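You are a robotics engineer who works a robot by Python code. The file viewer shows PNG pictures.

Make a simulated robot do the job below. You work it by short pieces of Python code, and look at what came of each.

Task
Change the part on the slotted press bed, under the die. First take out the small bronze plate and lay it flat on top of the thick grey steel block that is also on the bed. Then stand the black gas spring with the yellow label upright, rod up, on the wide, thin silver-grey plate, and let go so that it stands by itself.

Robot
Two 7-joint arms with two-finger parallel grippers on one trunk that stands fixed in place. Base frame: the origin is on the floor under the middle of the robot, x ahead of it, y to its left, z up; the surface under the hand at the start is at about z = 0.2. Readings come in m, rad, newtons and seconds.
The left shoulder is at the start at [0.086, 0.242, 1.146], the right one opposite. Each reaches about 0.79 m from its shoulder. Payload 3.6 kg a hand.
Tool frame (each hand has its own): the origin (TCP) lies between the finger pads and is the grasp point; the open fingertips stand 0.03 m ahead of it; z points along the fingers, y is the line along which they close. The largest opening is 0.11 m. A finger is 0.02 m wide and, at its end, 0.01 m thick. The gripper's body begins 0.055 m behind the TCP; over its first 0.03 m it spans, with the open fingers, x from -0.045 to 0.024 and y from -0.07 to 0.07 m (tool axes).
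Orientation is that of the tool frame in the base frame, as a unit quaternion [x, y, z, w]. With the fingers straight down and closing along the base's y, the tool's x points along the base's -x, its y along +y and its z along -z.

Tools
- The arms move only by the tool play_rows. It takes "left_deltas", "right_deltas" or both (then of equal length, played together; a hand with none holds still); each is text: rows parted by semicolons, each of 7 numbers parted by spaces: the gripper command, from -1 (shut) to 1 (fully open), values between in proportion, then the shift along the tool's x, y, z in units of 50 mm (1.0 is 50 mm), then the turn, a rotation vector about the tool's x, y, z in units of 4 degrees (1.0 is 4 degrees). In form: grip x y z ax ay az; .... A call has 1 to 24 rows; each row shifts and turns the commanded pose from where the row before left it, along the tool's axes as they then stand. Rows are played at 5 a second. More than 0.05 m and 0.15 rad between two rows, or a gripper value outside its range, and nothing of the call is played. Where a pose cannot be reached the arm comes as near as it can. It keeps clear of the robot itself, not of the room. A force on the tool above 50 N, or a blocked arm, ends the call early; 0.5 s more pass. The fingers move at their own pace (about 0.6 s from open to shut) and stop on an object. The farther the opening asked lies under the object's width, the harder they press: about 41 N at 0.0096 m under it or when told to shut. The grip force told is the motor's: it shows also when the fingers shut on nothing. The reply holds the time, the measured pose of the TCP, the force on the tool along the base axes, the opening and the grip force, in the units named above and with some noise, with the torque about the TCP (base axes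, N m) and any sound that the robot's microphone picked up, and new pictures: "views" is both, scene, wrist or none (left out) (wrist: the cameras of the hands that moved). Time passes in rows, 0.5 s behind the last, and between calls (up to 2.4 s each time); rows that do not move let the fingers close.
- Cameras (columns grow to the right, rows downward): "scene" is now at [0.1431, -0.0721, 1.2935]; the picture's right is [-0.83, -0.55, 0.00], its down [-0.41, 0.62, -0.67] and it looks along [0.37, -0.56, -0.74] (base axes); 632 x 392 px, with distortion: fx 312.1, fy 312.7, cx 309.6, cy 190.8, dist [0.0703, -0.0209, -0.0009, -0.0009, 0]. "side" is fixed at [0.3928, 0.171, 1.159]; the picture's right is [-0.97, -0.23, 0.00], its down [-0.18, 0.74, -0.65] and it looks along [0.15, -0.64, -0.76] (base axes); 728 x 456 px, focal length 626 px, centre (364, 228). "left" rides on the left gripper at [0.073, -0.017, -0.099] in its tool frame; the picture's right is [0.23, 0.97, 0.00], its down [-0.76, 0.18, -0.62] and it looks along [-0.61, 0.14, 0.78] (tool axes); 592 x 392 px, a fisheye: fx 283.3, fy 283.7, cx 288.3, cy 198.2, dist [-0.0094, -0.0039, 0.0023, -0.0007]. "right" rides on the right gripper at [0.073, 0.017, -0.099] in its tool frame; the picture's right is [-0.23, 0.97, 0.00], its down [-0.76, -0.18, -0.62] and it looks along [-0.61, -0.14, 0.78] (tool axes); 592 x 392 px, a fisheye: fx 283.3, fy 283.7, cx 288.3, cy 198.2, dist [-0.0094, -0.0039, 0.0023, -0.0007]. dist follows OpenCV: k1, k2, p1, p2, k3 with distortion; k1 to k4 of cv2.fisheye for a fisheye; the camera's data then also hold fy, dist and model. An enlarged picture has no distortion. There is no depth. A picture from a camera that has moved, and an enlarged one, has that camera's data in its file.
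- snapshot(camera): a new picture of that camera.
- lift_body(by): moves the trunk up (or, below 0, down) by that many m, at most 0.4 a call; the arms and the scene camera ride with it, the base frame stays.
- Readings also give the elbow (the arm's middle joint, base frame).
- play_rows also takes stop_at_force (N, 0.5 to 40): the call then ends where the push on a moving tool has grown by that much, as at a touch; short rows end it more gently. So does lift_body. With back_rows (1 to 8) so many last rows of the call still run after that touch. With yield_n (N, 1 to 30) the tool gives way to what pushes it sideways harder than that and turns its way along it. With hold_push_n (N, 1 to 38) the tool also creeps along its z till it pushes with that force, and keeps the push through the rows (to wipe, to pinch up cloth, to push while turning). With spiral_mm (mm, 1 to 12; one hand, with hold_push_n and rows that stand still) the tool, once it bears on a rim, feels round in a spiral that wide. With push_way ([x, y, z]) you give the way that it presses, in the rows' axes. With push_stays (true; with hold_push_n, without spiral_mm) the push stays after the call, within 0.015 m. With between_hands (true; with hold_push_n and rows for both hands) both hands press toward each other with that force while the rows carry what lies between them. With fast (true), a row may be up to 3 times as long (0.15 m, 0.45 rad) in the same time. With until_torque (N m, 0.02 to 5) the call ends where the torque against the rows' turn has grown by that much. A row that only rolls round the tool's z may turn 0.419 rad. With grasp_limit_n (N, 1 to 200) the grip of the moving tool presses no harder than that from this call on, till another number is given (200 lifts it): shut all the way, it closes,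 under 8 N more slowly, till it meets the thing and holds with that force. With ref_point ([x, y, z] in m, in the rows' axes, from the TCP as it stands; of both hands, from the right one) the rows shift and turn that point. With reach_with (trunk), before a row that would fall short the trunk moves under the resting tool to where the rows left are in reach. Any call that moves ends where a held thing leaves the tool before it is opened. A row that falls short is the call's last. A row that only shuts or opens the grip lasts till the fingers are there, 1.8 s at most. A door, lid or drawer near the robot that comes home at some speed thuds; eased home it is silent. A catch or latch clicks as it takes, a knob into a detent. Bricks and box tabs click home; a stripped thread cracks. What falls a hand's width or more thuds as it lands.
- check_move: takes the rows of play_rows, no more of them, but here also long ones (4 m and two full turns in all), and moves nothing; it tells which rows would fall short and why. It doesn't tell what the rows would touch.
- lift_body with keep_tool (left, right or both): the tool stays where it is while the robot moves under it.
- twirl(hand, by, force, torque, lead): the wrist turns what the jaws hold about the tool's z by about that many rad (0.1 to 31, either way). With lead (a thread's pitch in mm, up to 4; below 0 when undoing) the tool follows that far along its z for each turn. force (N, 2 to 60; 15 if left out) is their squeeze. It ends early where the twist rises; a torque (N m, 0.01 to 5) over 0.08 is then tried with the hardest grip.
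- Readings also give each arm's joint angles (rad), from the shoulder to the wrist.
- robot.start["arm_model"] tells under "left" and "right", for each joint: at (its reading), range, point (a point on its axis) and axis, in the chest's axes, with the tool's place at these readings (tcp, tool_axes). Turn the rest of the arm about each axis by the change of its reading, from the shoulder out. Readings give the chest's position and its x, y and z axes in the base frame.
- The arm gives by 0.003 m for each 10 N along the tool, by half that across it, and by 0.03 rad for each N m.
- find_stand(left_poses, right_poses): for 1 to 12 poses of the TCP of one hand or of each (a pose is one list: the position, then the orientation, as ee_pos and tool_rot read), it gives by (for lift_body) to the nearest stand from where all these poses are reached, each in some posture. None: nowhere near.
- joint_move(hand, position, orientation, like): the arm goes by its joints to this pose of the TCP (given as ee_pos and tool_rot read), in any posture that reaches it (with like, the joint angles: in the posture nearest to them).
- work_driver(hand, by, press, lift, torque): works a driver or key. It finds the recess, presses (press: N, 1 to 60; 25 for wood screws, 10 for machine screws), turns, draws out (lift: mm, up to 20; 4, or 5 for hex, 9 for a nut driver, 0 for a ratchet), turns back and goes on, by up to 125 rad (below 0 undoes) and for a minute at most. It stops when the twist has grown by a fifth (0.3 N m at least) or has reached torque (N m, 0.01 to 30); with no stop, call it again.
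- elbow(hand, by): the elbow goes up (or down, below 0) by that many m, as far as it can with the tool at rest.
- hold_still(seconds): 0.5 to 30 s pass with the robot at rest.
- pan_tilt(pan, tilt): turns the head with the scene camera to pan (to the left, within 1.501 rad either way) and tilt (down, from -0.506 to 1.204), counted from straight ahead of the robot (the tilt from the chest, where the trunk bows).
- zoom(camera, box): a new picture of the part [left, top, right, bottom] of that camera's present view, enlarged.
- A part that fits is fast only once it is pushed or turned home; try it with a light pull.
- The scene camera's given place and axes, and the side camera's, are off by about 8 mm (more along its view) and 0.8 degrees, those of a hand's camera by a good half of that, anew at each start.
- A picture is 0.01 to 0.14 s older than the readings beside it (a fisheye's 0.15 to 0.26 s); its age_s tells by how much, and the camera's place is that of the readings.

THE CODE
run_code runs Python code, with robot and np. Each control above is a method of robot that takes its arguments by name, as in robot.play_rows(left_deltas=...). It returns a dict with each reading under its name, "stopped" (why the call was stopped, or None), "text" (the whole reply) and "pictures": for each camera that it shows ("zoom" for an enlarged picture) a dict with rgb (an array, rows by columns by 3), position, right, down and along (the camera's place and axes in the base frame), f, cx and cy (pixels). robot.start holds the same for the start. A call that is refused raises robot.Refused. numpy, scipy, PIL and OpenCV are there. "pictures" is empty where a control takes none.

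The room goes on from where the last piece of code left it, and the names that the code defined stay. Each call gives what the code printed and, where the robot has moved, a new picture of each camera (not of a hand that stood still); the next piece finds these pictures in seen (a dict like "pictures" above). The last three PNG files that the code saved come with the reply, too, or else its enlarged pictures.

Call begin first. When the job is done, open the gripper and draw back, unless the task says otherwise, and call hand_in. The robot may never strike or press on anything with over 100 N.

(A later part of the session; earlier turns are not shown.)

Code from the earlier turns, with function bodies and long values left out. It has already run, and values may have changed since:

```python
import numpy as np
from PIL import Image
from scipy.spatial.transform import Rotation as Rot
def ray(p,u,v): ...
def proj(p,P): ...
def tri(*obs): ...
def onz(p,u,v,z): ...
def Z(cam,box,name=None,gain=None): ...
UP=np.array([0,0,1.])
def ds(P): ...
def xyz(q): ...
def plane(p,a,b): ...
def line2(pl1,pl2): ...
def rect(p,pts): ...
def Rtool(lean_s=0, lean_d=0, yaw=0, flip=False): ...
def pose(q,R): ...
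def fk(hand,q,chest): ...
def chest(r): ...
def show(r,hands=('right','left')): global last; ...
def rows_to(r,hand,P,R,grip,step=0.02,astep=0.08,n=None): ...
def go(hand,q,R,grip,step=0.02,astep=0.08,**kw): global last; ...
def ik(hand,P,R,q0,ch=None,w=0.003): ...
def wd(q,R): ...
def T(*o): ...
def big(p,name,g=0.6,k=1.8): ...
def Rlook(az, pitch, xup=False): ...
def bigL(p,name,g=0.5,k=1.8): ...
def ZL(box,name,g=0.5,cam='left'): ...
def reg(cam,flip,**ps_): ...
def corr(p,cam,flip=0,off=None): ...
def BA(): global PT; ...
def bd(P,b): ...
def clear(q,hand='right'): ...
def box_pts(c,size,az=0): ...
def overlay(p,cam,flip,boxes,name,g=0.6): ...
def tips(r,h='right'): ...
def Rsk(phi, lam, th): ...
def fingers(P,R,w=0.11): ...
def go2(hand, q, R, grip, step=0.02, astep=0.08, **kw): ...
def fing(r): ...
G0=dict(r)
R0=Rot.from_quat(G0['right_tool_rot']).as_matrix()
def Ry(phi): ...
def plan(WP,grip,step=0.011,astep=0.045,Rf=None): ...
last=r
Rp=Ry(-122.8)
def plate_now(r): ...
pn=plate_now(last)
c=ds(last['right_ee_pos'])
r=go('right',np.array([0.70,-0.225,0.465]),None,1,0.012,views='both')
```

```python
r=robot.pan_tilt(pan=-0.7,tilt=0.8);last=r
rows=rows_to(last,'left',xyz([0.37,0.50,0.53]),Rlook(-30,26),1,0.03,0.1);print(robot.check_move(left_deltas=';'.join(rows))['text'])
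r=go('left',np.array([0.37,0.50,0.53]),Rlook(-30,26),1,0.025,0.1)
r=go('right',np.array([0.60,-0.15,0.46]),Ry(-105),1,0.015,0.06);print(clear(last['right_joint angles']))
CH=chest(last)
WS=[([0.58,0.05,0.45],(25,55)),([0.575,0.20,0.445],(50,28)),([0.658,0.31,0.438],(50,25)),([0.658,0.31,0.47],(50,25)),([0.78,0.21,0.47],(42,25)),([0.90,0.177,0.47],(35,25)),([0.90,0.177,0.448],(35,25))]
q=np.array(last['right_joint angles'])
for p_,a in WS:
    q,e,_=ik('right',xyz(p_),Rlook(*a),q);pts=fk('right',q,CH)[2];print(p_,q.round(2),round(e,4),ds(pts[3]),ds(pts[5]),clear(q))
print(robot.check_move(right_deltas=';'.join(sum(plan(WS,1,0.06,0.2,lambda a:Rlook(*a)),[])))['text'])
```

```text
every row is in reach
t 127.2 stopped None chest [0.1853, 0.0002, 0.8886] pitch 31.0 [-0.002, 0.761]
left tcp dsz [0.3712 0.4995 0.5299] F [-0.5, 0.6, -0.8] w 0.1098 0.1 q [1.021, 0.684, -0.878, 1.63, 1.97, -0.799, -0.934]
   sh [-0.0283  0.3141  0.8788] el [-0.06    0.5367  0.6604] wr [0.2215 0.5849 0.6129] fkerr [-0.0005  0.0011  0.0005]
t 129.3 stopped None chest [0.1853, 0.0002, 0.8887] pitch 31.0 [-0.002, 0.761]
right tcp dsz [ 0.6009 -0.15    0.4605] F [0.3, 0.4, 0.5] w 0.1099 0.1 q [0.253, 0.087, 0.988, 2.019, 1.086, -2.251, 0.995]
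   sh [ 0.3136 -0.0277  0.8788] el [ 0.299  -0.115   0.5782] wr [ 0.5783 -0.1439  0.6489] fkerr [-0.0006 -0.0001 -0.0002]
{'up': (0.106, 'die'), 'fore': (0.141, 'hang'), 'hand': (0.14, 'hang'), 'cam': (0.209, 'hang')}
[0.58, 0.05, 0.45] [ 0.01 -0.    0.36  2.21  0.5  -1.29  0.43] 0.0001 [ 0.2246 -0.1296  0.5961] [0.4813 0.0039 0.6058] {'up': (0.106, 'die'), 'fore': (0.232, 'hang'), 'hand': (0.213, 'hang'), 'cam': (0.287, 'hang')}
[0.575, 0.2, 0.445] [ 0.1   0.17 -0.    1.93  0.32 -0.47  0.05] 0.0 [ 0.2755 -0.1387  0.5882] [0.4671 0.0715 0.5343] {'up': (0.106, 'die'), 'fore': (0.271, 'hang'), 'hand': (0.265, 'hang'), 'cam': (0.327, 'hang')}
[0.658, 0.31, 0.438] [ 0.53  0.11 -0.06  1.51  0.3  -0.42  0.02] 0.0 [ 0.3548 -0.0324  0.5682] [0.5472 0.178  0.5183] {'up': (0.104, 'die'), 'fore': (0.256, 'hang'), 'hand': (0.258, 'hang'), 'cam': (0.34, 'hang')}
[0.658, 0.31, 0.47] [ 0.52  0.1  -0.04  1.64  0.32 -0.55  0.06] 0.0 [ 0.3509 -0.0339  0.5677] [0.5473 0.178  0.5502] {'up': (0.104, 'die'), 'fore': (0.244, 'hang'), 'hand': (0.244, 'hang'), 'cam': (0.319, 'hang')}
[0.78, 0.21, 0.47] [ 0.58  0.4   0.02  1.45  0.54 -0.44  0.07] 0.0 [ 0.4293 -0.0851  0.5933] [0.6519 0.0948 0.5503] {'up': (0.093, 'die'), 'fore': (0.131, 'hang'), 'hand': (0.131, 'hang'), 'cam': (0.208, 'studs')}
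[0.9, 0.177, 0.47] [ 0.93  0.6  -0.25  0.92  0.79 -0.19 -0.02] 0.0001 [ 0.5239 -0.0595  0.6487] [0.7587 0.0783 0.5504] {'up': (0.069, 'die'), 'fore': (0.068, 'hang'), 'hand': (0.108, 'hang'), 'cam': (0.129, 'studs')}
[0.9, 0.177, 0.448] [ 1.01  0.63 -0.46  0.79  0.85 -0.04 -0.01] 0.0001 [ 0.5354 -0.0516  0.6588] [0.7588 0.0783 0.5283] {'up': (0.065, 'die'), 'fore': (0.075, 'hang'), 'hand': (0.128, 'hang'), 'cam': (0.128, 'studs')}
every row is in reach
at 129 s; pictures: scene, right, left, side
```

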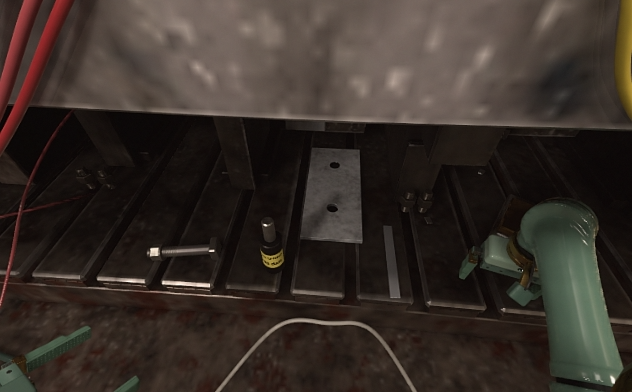

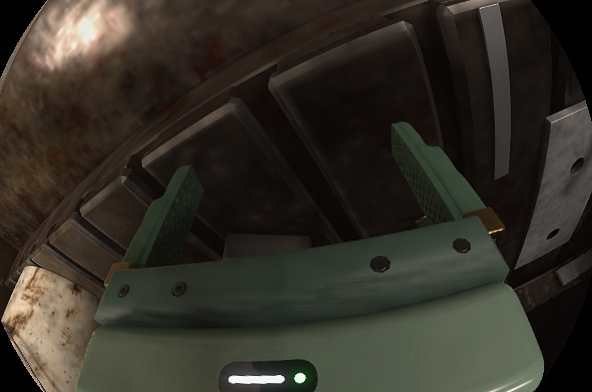

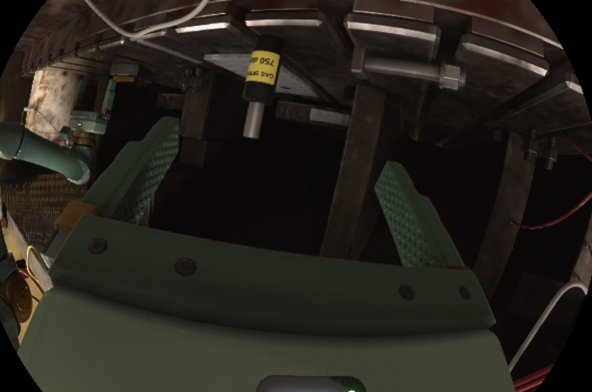

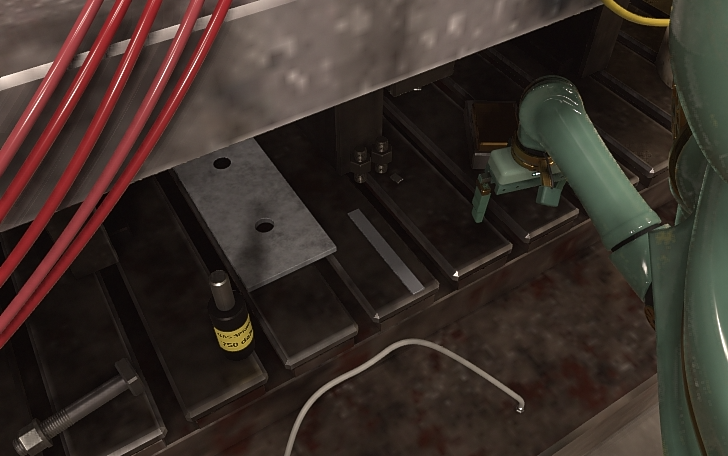

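```python
cl_=corr(seen['left'],'left');cs_=corr(seen['side'],'side');ch_=corr(seen['scene'],'scene')
cur=np.array([(95,8),(105,20),(115,29),(125,34),(135,34),(145,29),(155,22),(165,17),(178,14),(190,11),(200,5)],float)
cur=np.vstack([np.linspace(a,b,6) for a,b in zip(cur[:-1],cur[1:])])
for uv in [(415,341),(385,352),(450,352)]:
    best=sorted((tri((cs_,*uv),(cl_,u,v)) for u,v in cur),key=lambda t:t[1][0])[0];print(ds(best[0]),best[1],proj(ch_,best[0]))
def smin(q):
    p,R,pts,ax=fk('right',q,CH);J=np.vstack([np.cross(ax,p-pts).T,0.2*ax.T]);return np.linalg.svd(J)[1][-1]
for p_,a in [([0.658,0.31,0.44],(50,28)),([0.90,0.177,0.45],(35,25)),([0.89,0.177,0.45],(35,28)),([0.89,0.177,0.45],(15,28)),([0.89,0.177,0.45],(50,28)),([0.785,0.177,0.45],(30,28))]:
    q,e,_=ik('right',xyz(p_),Rlook(*a),np.array([0.7,0.3,0,1.2,0.5,-0.4,0]));print(p_,a,q.round(2),round(smin(q),3),clear(q)['fore'])
```

```text
[0.5178 0.0929 0.3709] [0.0009, 0.0009] [[369.4688 329.3376]]
[0.5276 0.1391 0.3689] [0.0004, 0.0004] [[346.1592 322.5671]]
[0.4891 0.0478 0.3403] [0.001, 0.001] [[391.4517 352.5775]]
[0.658, 0.31, 0.44] (50, 28) [ 0.54  0.09 -0.03  1.54  0.33 -0.53  0.01] 0.075 (0.252, 'hang')
[0.9, 0.177, 0.45] (35, 25) [ 1.    0.63 -0.45  0.8   0.74 -0.05  0.1 ] 0.023 (0.074, 'hang')
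[0.89, 0.177, 0.45] (35, 28) [ 0.92  0.56 -0.19  0.9   0.82 -0.25 -0.1 ] 0.027 (0.08, 'hang')
[0.89, 0.177, 0.45] (15, 28) [ 0.99  0.12  0.51  0.96 -0.12 -0.38  0.21] 0.047 (0.133, 'hang')
[0.89, 0.177, 0.45] (50, 28) [ 1.03  0.39  0.39  0.71  1.42 -0.75 -1.15] 0.038 (0.071, 'hang')
[0.785, 0.177, 0.45] (30, 28) [ 0.58  0.18  0.26  1.46  0.33 -0.54  0.1 ] 0.073 (0.144, 'hang')
at 129 s; pictures: none, as the robot has not moved
```

```python
r=go('right',np.array([0.585,0.03,0.46]),Rlook(22,58),1,0.015,0.06);print(clear(last['right_joint angles']))
Rsp=Rlook(48,28);u48=np.array([np.cos(np.radians(48)),np.sin(np.radians(48)),0])
r=go2('right',np.array([0.658,0.310,0.452])-0.125*u48,Rsp,1,0.012,0.05,views='both');print(clear(last['right_joint angles']))
w8=ZL([180,0,420,260],'a.png',0.5,'right');l8=ZL([190,15,330,155],'b.png');s8=Z('side',[170,250,300,370],'c.png',0.6)
```

```text
t 132.3 stopped None chest [0.1851, -0.0004, 0.8883] pitch 31.0 [-0.002, 0.761]
right tcp dsz [0.5844 0.0298 0.4581] F [0.5, -0.7, -0.6] w 0.1099 0.0 q [0.059, -0.066, 0.464, 2.243, 0.578, -1.456, 0.412]
   sh [ 0.3138 -0.0283  0.8784] el [ 0.2228 -0.1088  0.5896] wr [ 0.4922 -0.0078  0.621 ] fkerr [-0.0005 -0.0011  0.001 ]
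{'up': (0.106, 'die'), 'fore': (0.219, 'hang'), 'hand': (0.2, 'hang'), 'cam': (0.275, 'hang')}
t 136.0 stopped None chest [0.1852, -0.0005, 0.8883] pitch 31.0 [-0.002, 0.761]
right tcp dsz [0.5754 0.2176 0.454 ] F [-1.1, 0.0, 0.0] w 0.1099 0.0 q [0.133, 0.031, 0.045, 1.943, 0.354, -0.525, -0.059]
   sh [ 0.314  -0.0283  0.8784] el [ 0.2534 -0.1045  0.5806] wr [0.4633 0.0911 0.5419] fkerr [-0.0004 -0.001   0.0003]
{'up': (0.106, 'die'), 'fore': (0.276, 'hang'), 'hand': (0.27, 'hang'), 'cam': (0.33, 'hang')}
at 136 s; pictures: scene, right, side, a.png, b.png, c.png
```

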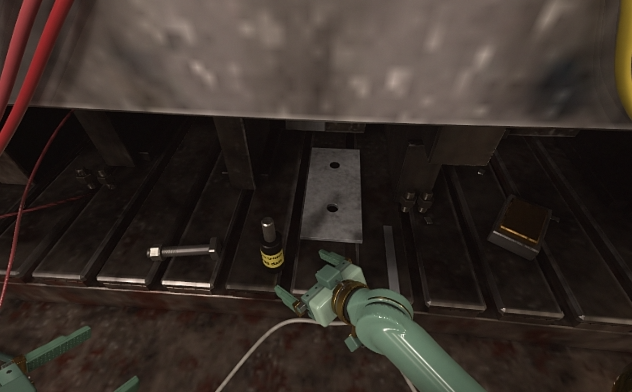

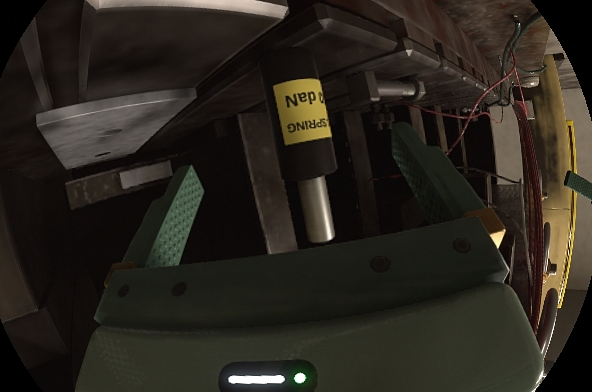

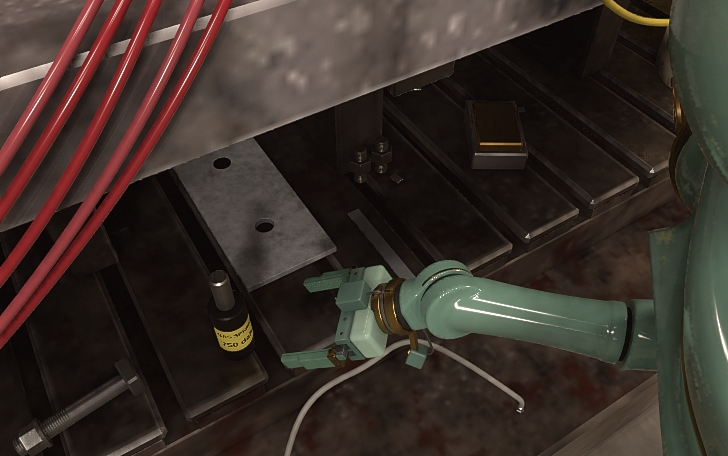

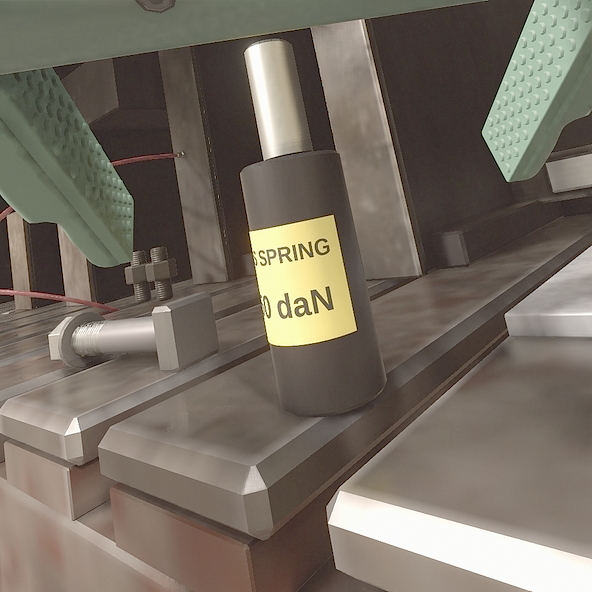

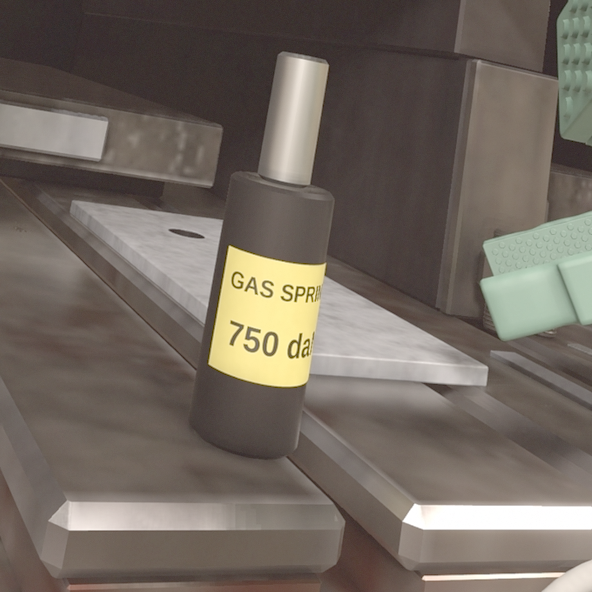

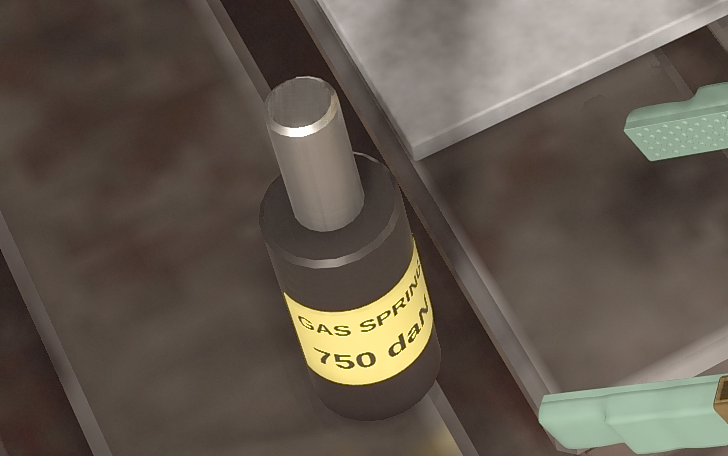

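```python
cw=corr(w8,'right',1);cl=corr(l8,'left',1);cs=corr(s8,'side')
top=T((cw,268,46),(cl,303,58),(cs,301,101));sh_=T((cw,290,162),(cl,283,187),(cs,330,207));bot=T((cw,332,394),(cl,245,434))
print(top,sh_,bot)
print('dia',np.linalg.norm(ray(cw,241,170)[1]-ray(cw,339,156)[1])*np.linalg.norm(xyz(sh_[0])-cw['position']))
SP=(top[0]+sh_[0])/2;SP[2]=0.441;print(SP)
r=go2('right',SP-0.055*u48+[0,0,0.002],Rsp,1,0.008,0.03,views='both')
```

```text
(array([0.6575, 0.3106, 0.5204]), [0.0017, 0.0011, 0.0013]) (array([0.6569, 0.3105, 0.4595]), [0.0012, 0.001, 0.0003]) (array([0.655 , 0.3099, 0.3529]), [0.0007, 0.0007])
dia 0.047988795794689815
[0.6572 0.3105 0.441 ]
t 138.1 stopped None chest [0.1852, -0.0004, 0.8883] pitch 31.0 [-0.002, 0.761]
right tcp dsz [0.6194 0.2697 0.4434] F [0.2, -0.2, -0.2] w 0.1099 0.0 q [0.354, 0.012, 0.037, 1.74, 0.328, -0.555, -0.051]
   sh [ 0.3139 -0.0282  0.8784] el [ 0.2968 -0.0523  0.5665] wr [0.5073 0.1435 0.5326] fkerr [-0.0009 -0.0011  0.0002]
at 138 s; pictures: scene, right, side
```

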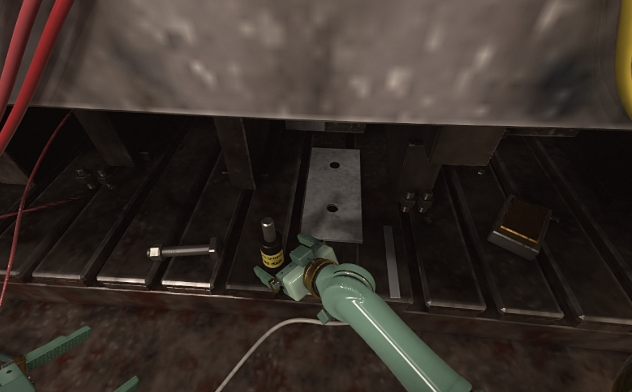

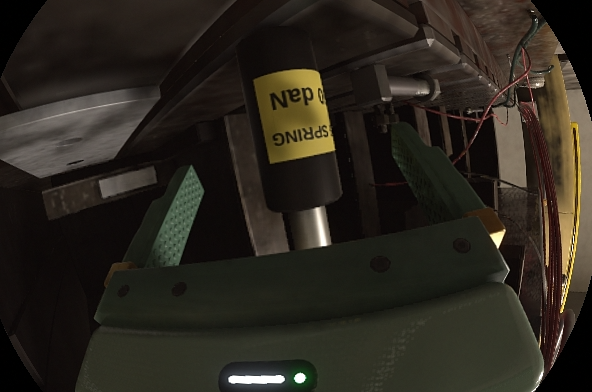

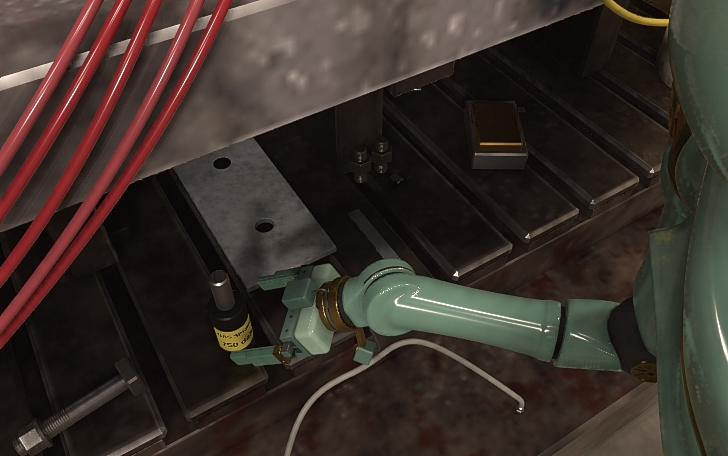

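```python
r=go('right',SP-0.005*u48+[0,0,0.001],Rsp,1,0.004,0.03,stop_at_force=3,views='both')
l8=ZL([190,15,330,155],'b.png');s8=Z('side',[170,250,300,370],'c.png',0.6)
R=Rot.from_quat(last['right_tool_rot']).as_matrix();print(R.T@(xyz(SP)-np.array(last['right_ee_pos'])),R.T@UP)
```

```text
t 141.2 stopped None chest [0.1852, -0.0004, 0.8883] pitch 31.0 [-0.002, 0.761]
right tcp dsz [0.6549 0.306  0.4423] F [0.0, -0.6, -1.0] w 0.1099 0.0 q [0.515, 0.009, 0.033, 1.576, 0.314, -0.55, -0.049]
   sh [ 0.3139 -0.0282  0.8785] el [ 0.3317 -0.0159  0.5659] wr [0.5417 0.1803 0.5311] fkerr [-0.0012 -0.0002 -0.0002]
[-0.0012  0.0013  0.005 ] [-0.883  -0.0024 -0.4694]
at 141 s; pictures: scene, right, side, b.png, c.png
```

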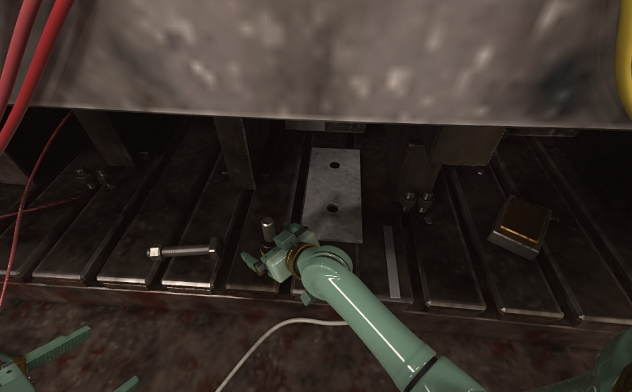

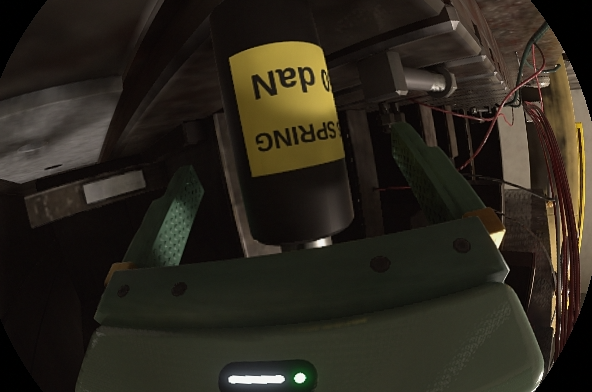

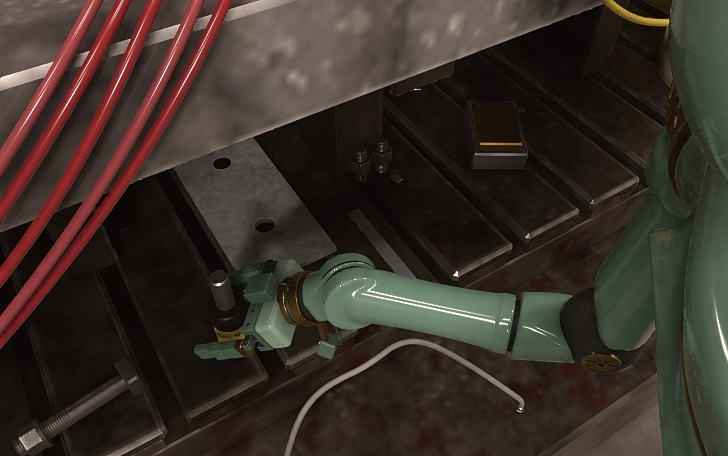

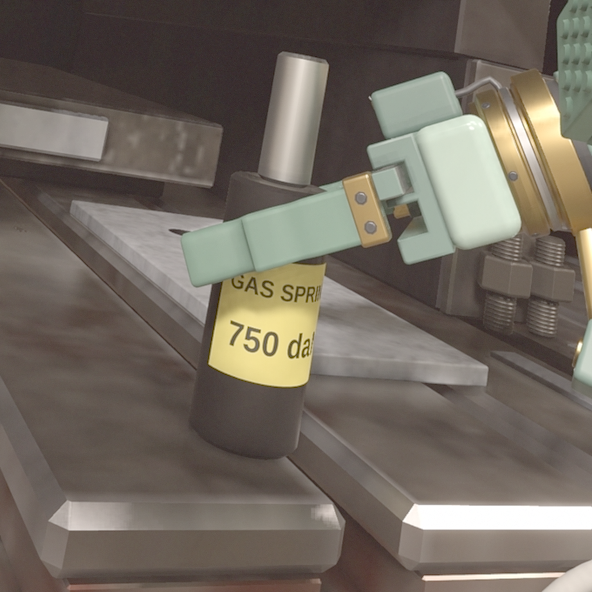

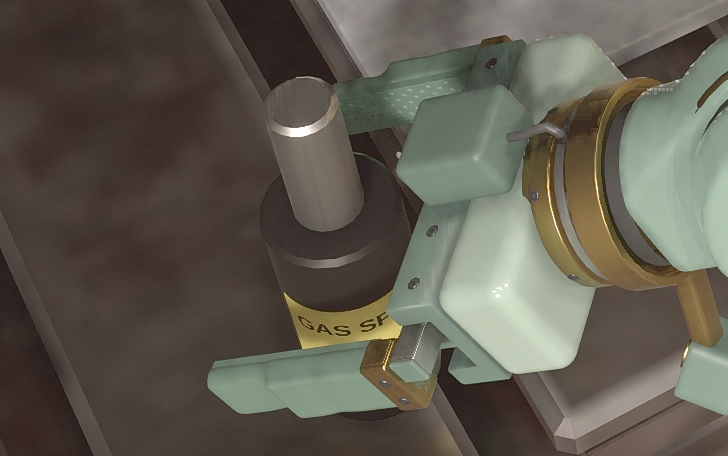

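```python
dy=0.0012/0.05
rows=['0.7 0 %.4f 0 0 0 0'%dy]+['%.2f 0 0 0 0 0 0'%g for g in [0.45,0.25,0.1,0.0,-0.08,-0.16,-0.25,-0.4,-1,-1]]
r=robot.play_rows(right_deltas=';'.join(rows));show(r,('right',))
G1=dict(r);wg0=Z('right',[170,0,420,260])
c=ds(last['right_ee_pos'])
r=go('right',c+[0,0,0.032],None,-1,0.004)
r=robot.hold_still(seconds=0.8);show(r,('right',));print(r['right_torque'])
wg1=Z('right',[170,0,420,260]);Image.fromarray((255*(np.hstack([wg0['rgb'],wg1['rgb']])[::-1,::-1]/255.)**0.55).astype(np.uint8)).save('a.png')
l8=ZL([190,25,330,165],'b.png')
```

```text
t 143.9 stopped None chest [0.185, -0.0003, 0.8883] pitch 31.0 [-0.002, 0.761]
right tcp dsz [0.6525 0.3065 0.4419] F [-0.6, -0.3, 2.0] w 0.0494 40.4 q [0.513, 0.007, 0.031, 1.58, 0.314, -0.552, -0.047]
   sh [ 0.3137 -0.0283  0.8785] el [ 0.3307 -0.0159  0.5658] wr [0.5403 0.1808 0.5317] fkerr [-0.0005 -0.0004  0.001 ]
t 145.8 stopped None chest [0.187, -0.0003, 0.8888] pitch 31.0 [-0.002, 0.761]
right tcp dsz [0.6533 0.3065 0.4715] F [-0.2, -1.0, -11.2] w 0.0494 39.9 q [0.508, -0.028, 0.065, 1.696, 0.344, -0.689, -0.038]
   sh [ 0.3151 -0.0269  0.8788] el [ 0.3235 -0.0088  0.5661] wr [0.5412 0.182  0.5631] fkerr [-0.      0.0001  0.0019]
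t 146.6 stopped None chest [0.187, -0.0003, 0.8888] pitch 31.0 [-0.002, 0.761]
right tcp dsz [0.6534 0.3063 0.4717] F [-0.8, 0.0, -11.3] w 0.0494 40.8 q [0.508, -0.028, 0.065, 1.696, 0.344, -0.689, -0.038]
   sh [ 0.3151 -0.0269  0.8788] el [ 0.3235 -0.0088  0.5661] wr [0.5412 0.182  0.5631] fkerr [0.0001 0.0004 0.0017]
[0.02, 0.03, 0.02]
at 147 s; pictures: scene, right, side, a.png, b.png
```

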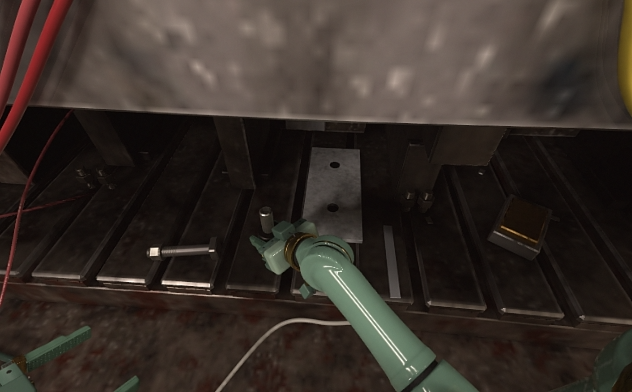

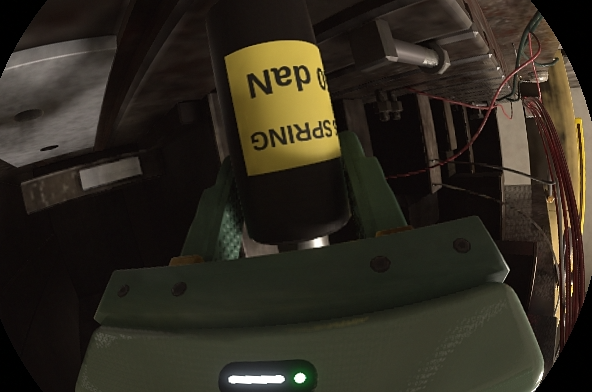

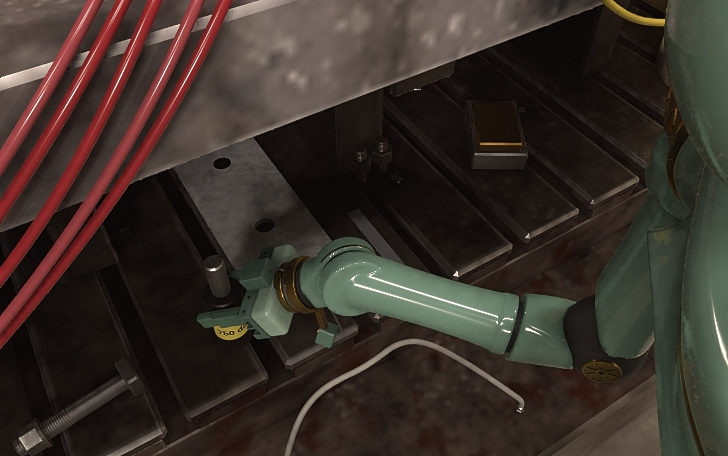

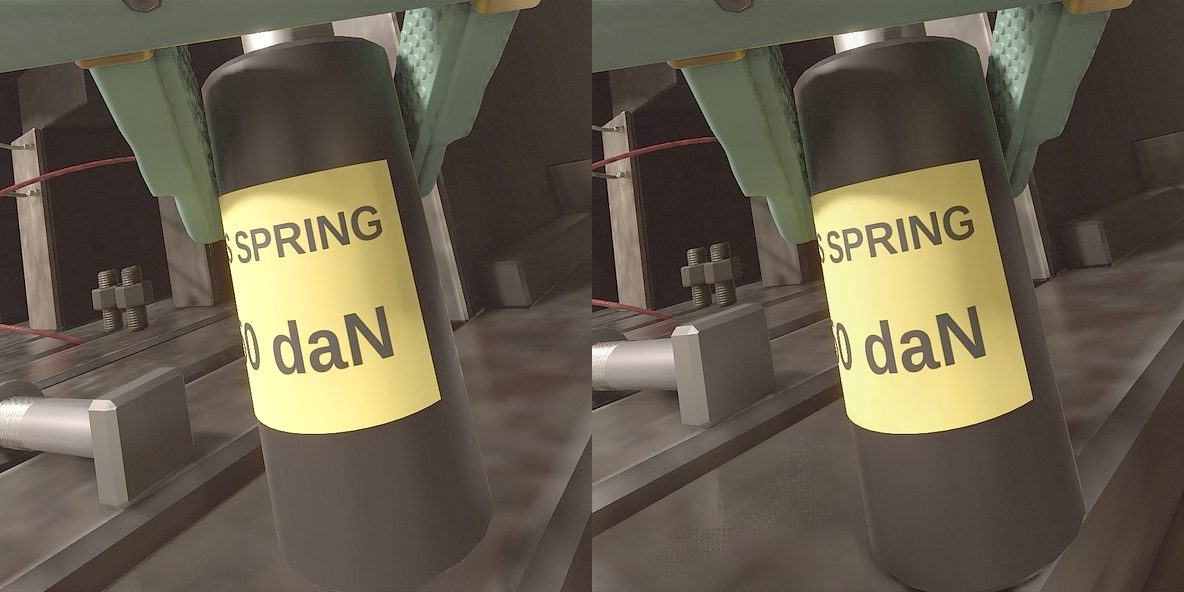

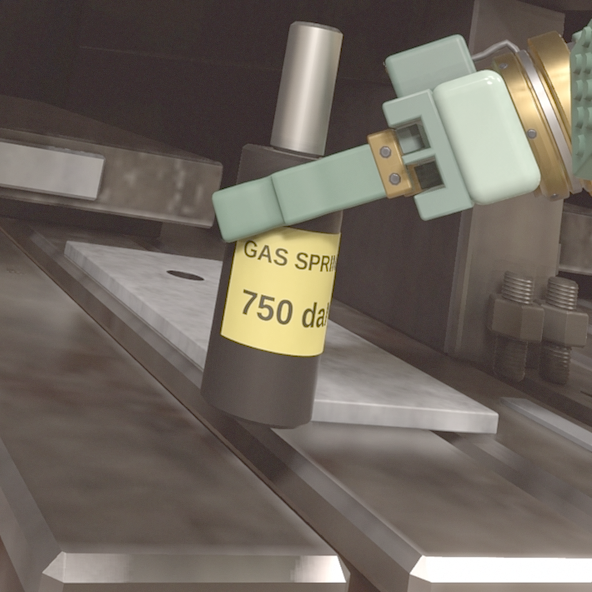

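```python
R1=Rot.from_quat(G1['right_tool_rot']).as_matrix()
def Rz1(az): return Rot.from_rotvec(UP*np.radians(az-48)).as_matrix()@R1
uz=lambda a:np.array([np.cos(np.radians(a)),np.sin(np.radians(a)),0])
tgt=np.array([0.905,0.177,0.470])-0.006*uz(12)
WS=[([0.775,0.215,0.474],28),(list(tgt),12),(list(tgt+[0,0,-0.02]),12)]
chk=robot.check_move(right_deltas=';'.join(sum(plan(WS,-1,0.03,0.1,Rz1),[])))['text'];print(chk)
q=np.array(last['right_joint angles'])
for p_,a in WS:
    q,e,_=ik('right',xyz(p_),Rz1(a),q);print(q.round(2),round(e,4),round(smin(q),3),clear(q))
if chk.startswith('every'):
  for p_,a in WS[:2]:
    r=go('right',np.array(p_),Rz1(a),-1,0.009,0.03,views='both');print(clear(last['right_joint angles']))
    if r['stopped']: break
l8=ZL([170,30,310,170],'b.png');s8=Z('side',[150,110,330,270],'c.png',0.6)
```

```text
every row is in reach
[ 0.66  0.    0.34  1.53  0.21 -0.65  0.08] 0.0 0.076 {'up': (0.103, 'die'), 'fore': (0.162, 'hang'), 'hand': (0.162, 'hang'), 'cam': (0.244, 'studs')}
[ 1.04  0.08  0.57  1.   -0.19 -0.44  0.23] 0.0001 0.047 {'up': (0.086, 'die'), 'fore': (0.128, 'hang'), 'hand': (0.145, 'hang'), 'cam': (0.176, 'studs')}
[ 1.06  0.09  0.6   0.89 -0.26 -0.35  0.24] 0.0 0.04 {'up': (0.084, 'die'), 'fore': (0.135, 'hang'), 'hand': (0.157, 'hang'), 'cam': (0.175, 'studs')}
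t 151.1 stopped None chest [0.1871, -0.0005, 0.8888] pitch 31.0 [-0.002, 0.761]
right tcp dsz [0.7751 0.215  0.4749] F [0.2, -0.4, -9.7] w 0.0494 40.7 q [0.653, 0.003, 0.337, 1.545, 0.218, -0.665, 0.082]
   sh [ 0.3153 -0.0269  0.8788] el [0.3667 0.0096 0.5719] wr [0.6272 0.1357 0.566 ] fkerr [0.     0.0009 0.0016]
{'up': (0.103, 'die'), 'fore': (0.16, 'hang'), 'hand': (0.16, 'hang'), 'cam': (0.243, 'hang')}
t 154.5 stopped None chest [0.1872, -0.0007, 0.8888] pitch 31.0 [-0.002, 0.761]
right tcp dsz [0.8984 0.1746 0.4689] F [-0.8, -0.1, -11.3] w 0.0494 40.7 q [1.028, 0.075, 0.585, 1.025, -0.155, -0.456, 0.197]
   sh [ 0.3155 -0.027   0.8787] el [0.461  0.0629 0.6162] wr [0.7349 0.1384 0.5609] fkerr [0.0007 0.0001 0.0032]
{'up': (0.086, 'die'), 'fore': (0.126, 'hang'), 'hand': (0.142, 'hang'), 'cam': (0.176, 'studs')}
at 154 s; pictures: scene, right, side, b.png, c.png
```

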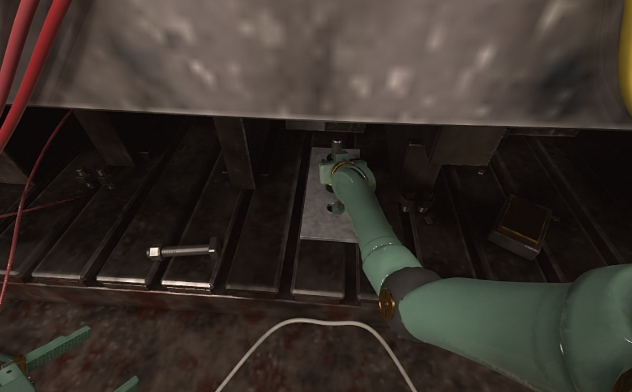

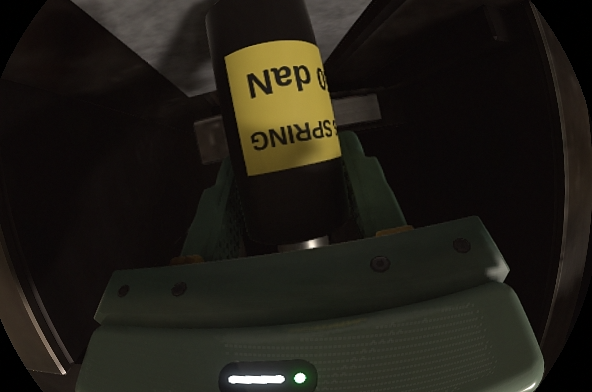

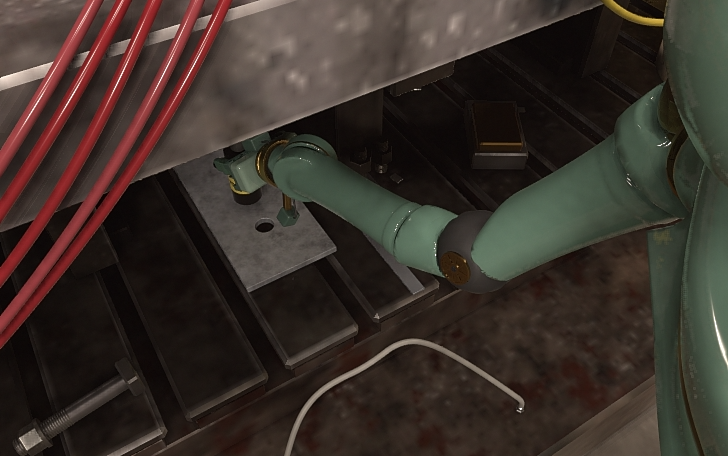

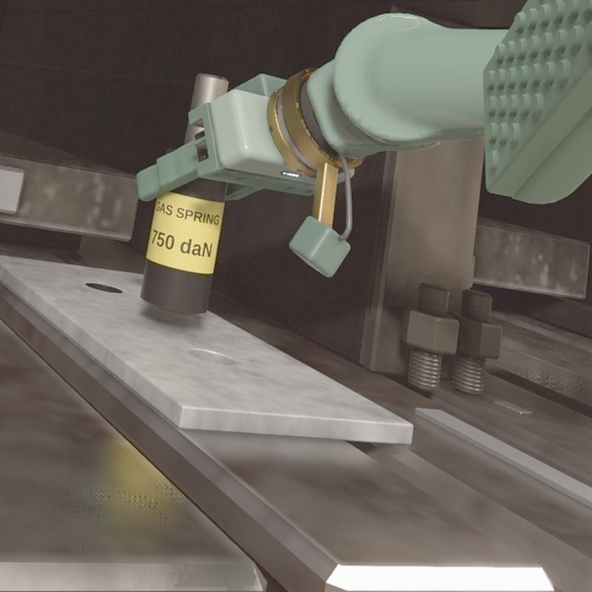

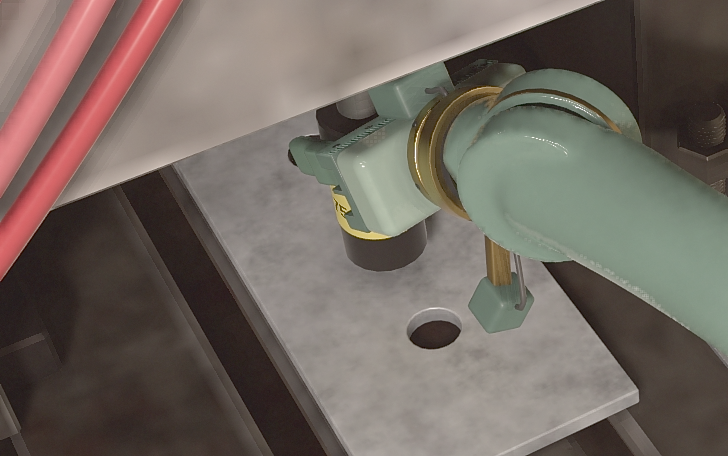

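```python
c=ds(last['right_ee_pos'])
r=go('right',np.array([c[0],c[1]+0.001,0.4465]),None,-1,0.0015,stop_at_force=9)
r=robot.hold_still(seconds=0.8);show(r,('right',));print(r['right_torque'])
R=Rot.from_quat(last['right_tool_rot']).as_matrix();print('axis',ds(R@R1.T@UP))
l8=ZL([190,30,310,150],'b.png')
```

```text
t 158.1 stopped stopped in row 15 (right hand): the force on the tool changed by as much as was asked; the commanded pose now lies on the row's line, as far along as the tool got chest [0.1868, -0.0005, 0.8888] pitch 31.0 [-0.002, 0.761]
right tcp dsz [0.8989 0.1771 0.4547] F [0.8, -0.8, -5.9] w 0.0494 40.7 q [1.047, 0.08, 0.6, 0.932, -0.223, -0.372, 0.204]
   sh [ 0.3151 -0.0271  0.8788] el [0.4653 0.0647 0.6196] wr [0.734  0.1411 0.5435] fkerr [-0.0003  0.0012 -0.0003]
t 158.9 stopped None chest [0.1868, -0.0005, 0.8889] pitch 31.0 [-0.002, 0.761]
right tcp dsz [0.8987 0.1771 0.4548] F [0.7, -1.2, -6.9] w 0.0494 40.4 q [1.047, 0.08, 0.6, 0.932, -0.225, -0.37, 0.204]
   sh [ 0.3151 -0.0271  0.8789] el [0.4653 0.0647 0.6197] wr [0.734  0.1411 0.5436] fkerr [-0.0001  0.001  -0.    ]
[-0.14, 0.05, 0.06]
axis [-0.0007 -0.0017  1.    ]
at 159 s; pictures: scene, right, side, b.png
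```

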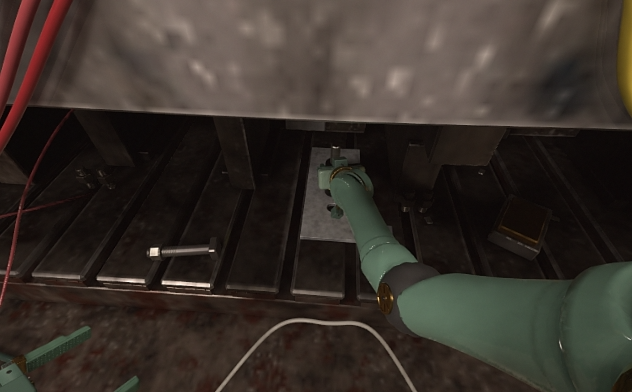

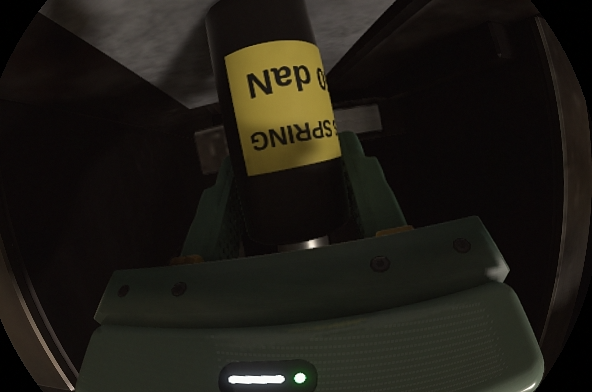

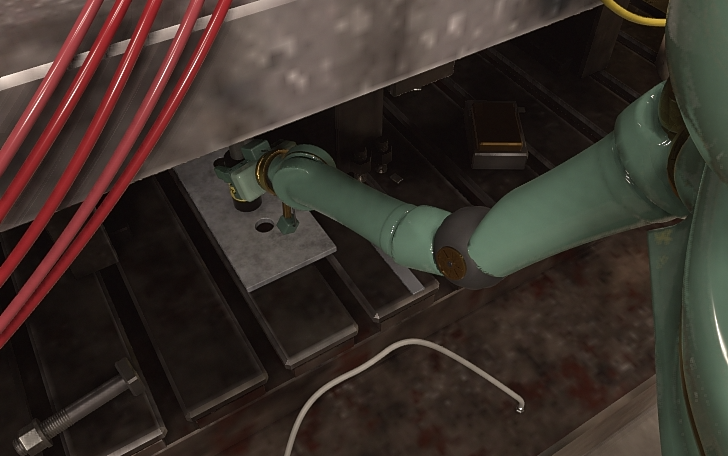

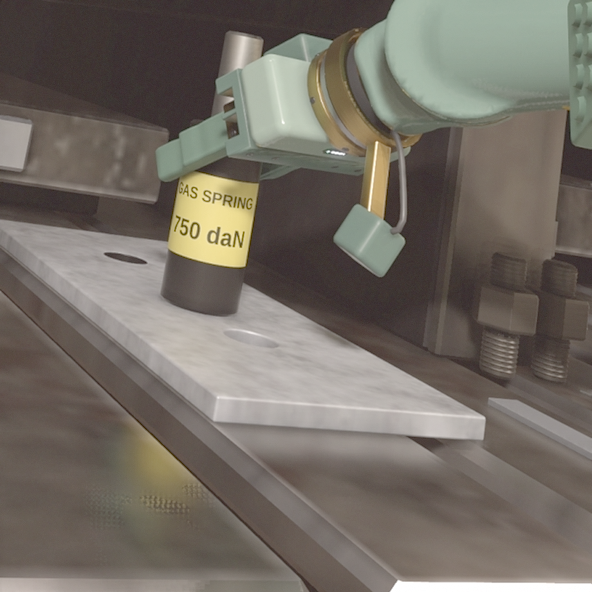

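```python
dn=R.T@(-UP)*0.00075/0.05
r=robot.play_rows(right_deltas=';'.join(['-1 %.4f %.4f %.4f 0 0 0'%tuple(dn)]*2+['-1 0 0 0 0 0 0']*3));show(r,('right',))
r=robot.play_rows(right_deltas=';'.join('%.2f 0 0 0 0 0 0'%g for g in [-0.25,-0.18,-0.12,-0.06,0.0,0.1,0.3,0.6,1,1]),views='both');show(r,('right',))
l8=ZL([190,30,310,150],'b.png')
```

```text
t 160.0 stopped None chest [0.1866, -0.0004, 0.889] pitch 31.0 [-0.002, 0.761]
right tcp dsz [0.8987 0.1771 0.4547] F [0.8, -1.0, -3.2] w 0.0494 40.2 q [1.049, 0.08, 0.602, 0.93, -0.227, -0.368, 0.204]
   sh [ 0.3149 -0.0272  0.8791] el [0.4656 0.065  0.6202] wr [0.7342 0.1412 0.5441] fkerr [0.0002 0.0007 0.0009]
t 164.2 stopped None chest [0.1856, -0.0006, 0.8889] pitch 31.0 [-0.002, 0.761]
right tcp dsz [0.8976 0.1755 0.4539] F [0.3, -0.1, -0.4] w 0.1096 0.1 q [1.047, 0.084, 0.6, 0.927, -0.223, -0.365, 0.206]
   sh [ 0.3143 -0.028   0.879 ] el [0.4656 0.0629 0.6201] wr [0.7342 0.1388 0.5433] fkerr [ 0.0004 -0.0006  0.001 ]
at 164 s; pictures: scene, right, side, b.png
```

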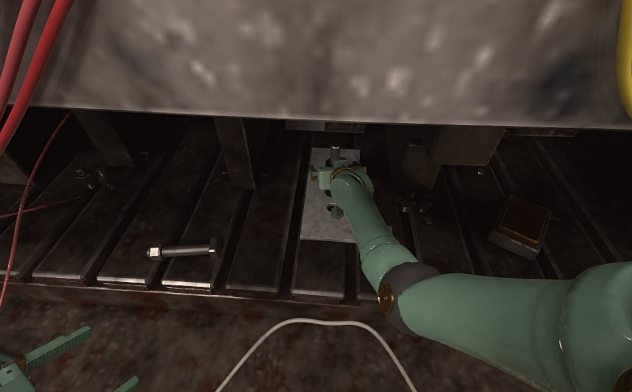

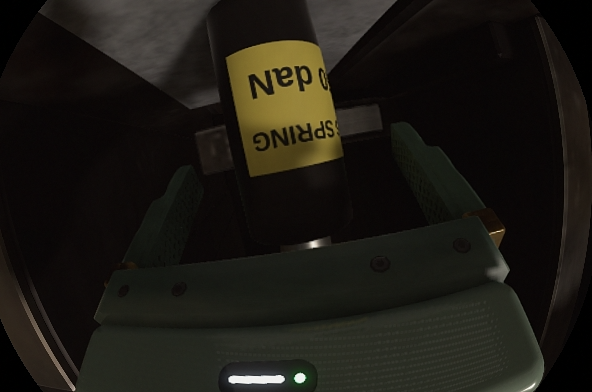

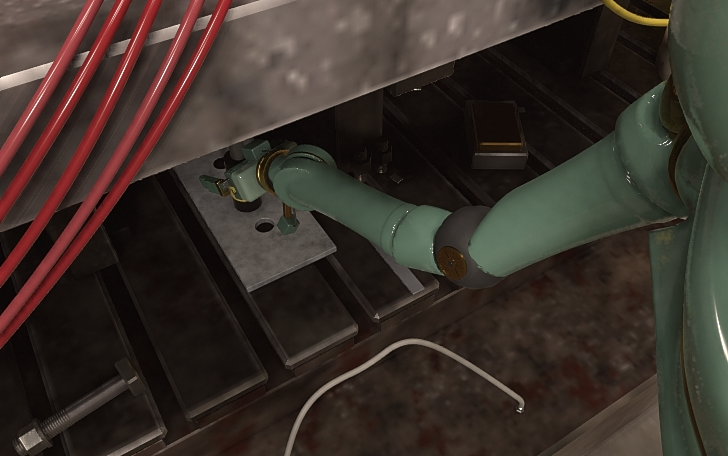

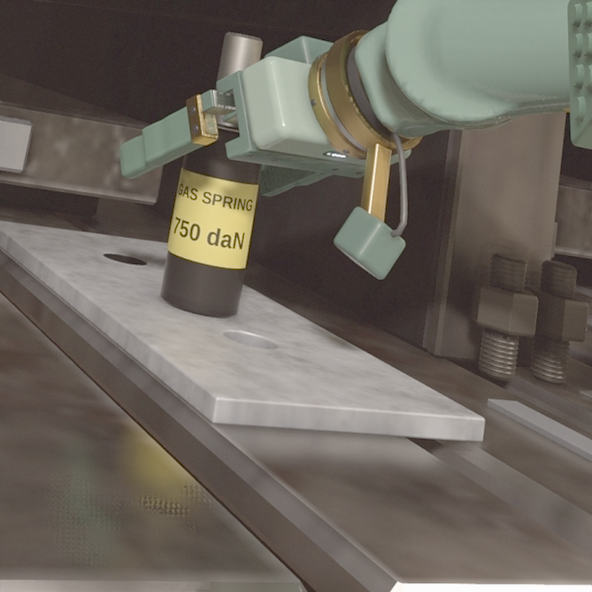

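```python
c=ds(last['right_ee_pos'])
r=go('right',c-0.09*uz(12)+[0,0,0.005],None,1,0.008)
r=go('right',np.array([0.66,0.12,0.47]),Rlook(15,38),1,0.015,0.05);print(clear(last['right_joint angles']))
rows=rows_to(last,'right',xyz([0.53,0.0,0.47]),Rlook(10,70),1,0.015,0.06);chk=robot.check_move(right_deltas=';'.join(rows))['text'];print(chk)
if chk.startswith('every'): r=go('right',np.array([0.53,0.0,0.47]),Rlook(10,70),1,0.015,0.06,views='both')
r=robot.hold_still(seconds=2);show(r)
f1=ZL([100,20,300,190],'a.png');f2=Z('scene',[270,120,590,290],'b.png',0.55);f3=Z('side',[150,70,570,330],'c.png',0.55)
```

```text
t 167.0 stopped None chest [0.1856, -0.0006, 0.889] pitch 31.0 [-0.002, 0.761]
right tcp dsz [0.8114 0.157  0.4557] F [0.3, -0.2, 1.1] w 0.1096 0.0 q [0.754, -0.093, 0.567, 1.419, -0.101, -0.543, 0.199]
   sh [ 0.3143 -0.028   0.8791] el [0.3688 0.0452 0.5794] wr [0.6463 0.1202 0.5455] fkerr [-0.0009  0.0008  0.001 ]
t 169.6 stopped None chest [0.1856, -0.0005, 0.8888] pitch 31.0 [-0.002, 0.761]
right tcp dsz [0.6604 0.1206 0.4722] F [-0.2, 0.5, 0.4] w 0.1096 0.0 q [0.29, -0.159, 0.34, 2.025, 0.044, -0.979, 0.456]
   sh [ 0.3143 -0.028   0.879 ] el [ 0.2508 -0.0354  0.5722] wr [0.5154 0.0804 0.5907] fkerr [-0.0012 -0.0009  0.0016]
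{'up': (0.106, 'die'), 'fore': (0.21, 'hang'), 'hand': (0.183, 'hang'), 'cam': (0.254, 'hang')}
every row is in reach
t 172.5 stopped None chest [0.186, -0.0001, 0.8878] pitch 31.0 [-0.002, 0.761]
right tcp dsz [0.5271 0.0017 0.4683] F [0.4, 0.0, -1.8] w 0.1096 0.0 q [-0.04, -0.07, 0.426, 2.395, 0.654, -1.799, 0.812]
   sh [ 0.3142 -0.0274  0.8779] el [ 0.2019 -0.126   0.6025] wr [ 0.4632 -0.0103  0.6486] fkerr [-0.0001 -0.0007  0.0018]
t 174.5 stopped None chest [0.186, -0.0001, 0.8878] pitch 31.0 [-0.002, 0.761]
right tcp dsz [0.5281 0.0008 0.4694] F [0.3, -0.4, -0.8] w 0.1096 0.1 q [-0.04, -0.068, 0.429, 2.395, 0.658, -1.801, 0.812]
   sh [ 0.3142 -0.0274  0.8779] el [ 0.2024 -0.1266  0.6025] wr [ 0.4637 -0.011   0.6488] fkerr [-0.0005 -0.0002  0.0009]
left tcp dsz [0.3703 0.4996 0.5297] F [1.2, 0.6, 0.0] w 0.1098 0.1 q [1.023, 0.686, -0.878, 1.635, 1.963, -0.798, -0.927]
   sh [-0.0276  0.3144  0.8779] el [-0.0596  0.5373  0.66  ] wr [0.2221 0.5849 0.6134] fkerr [0.0008 0.0002 0.0009]
at 174 s; pictures: scene, right, side, a.png, b.png, c.png
```

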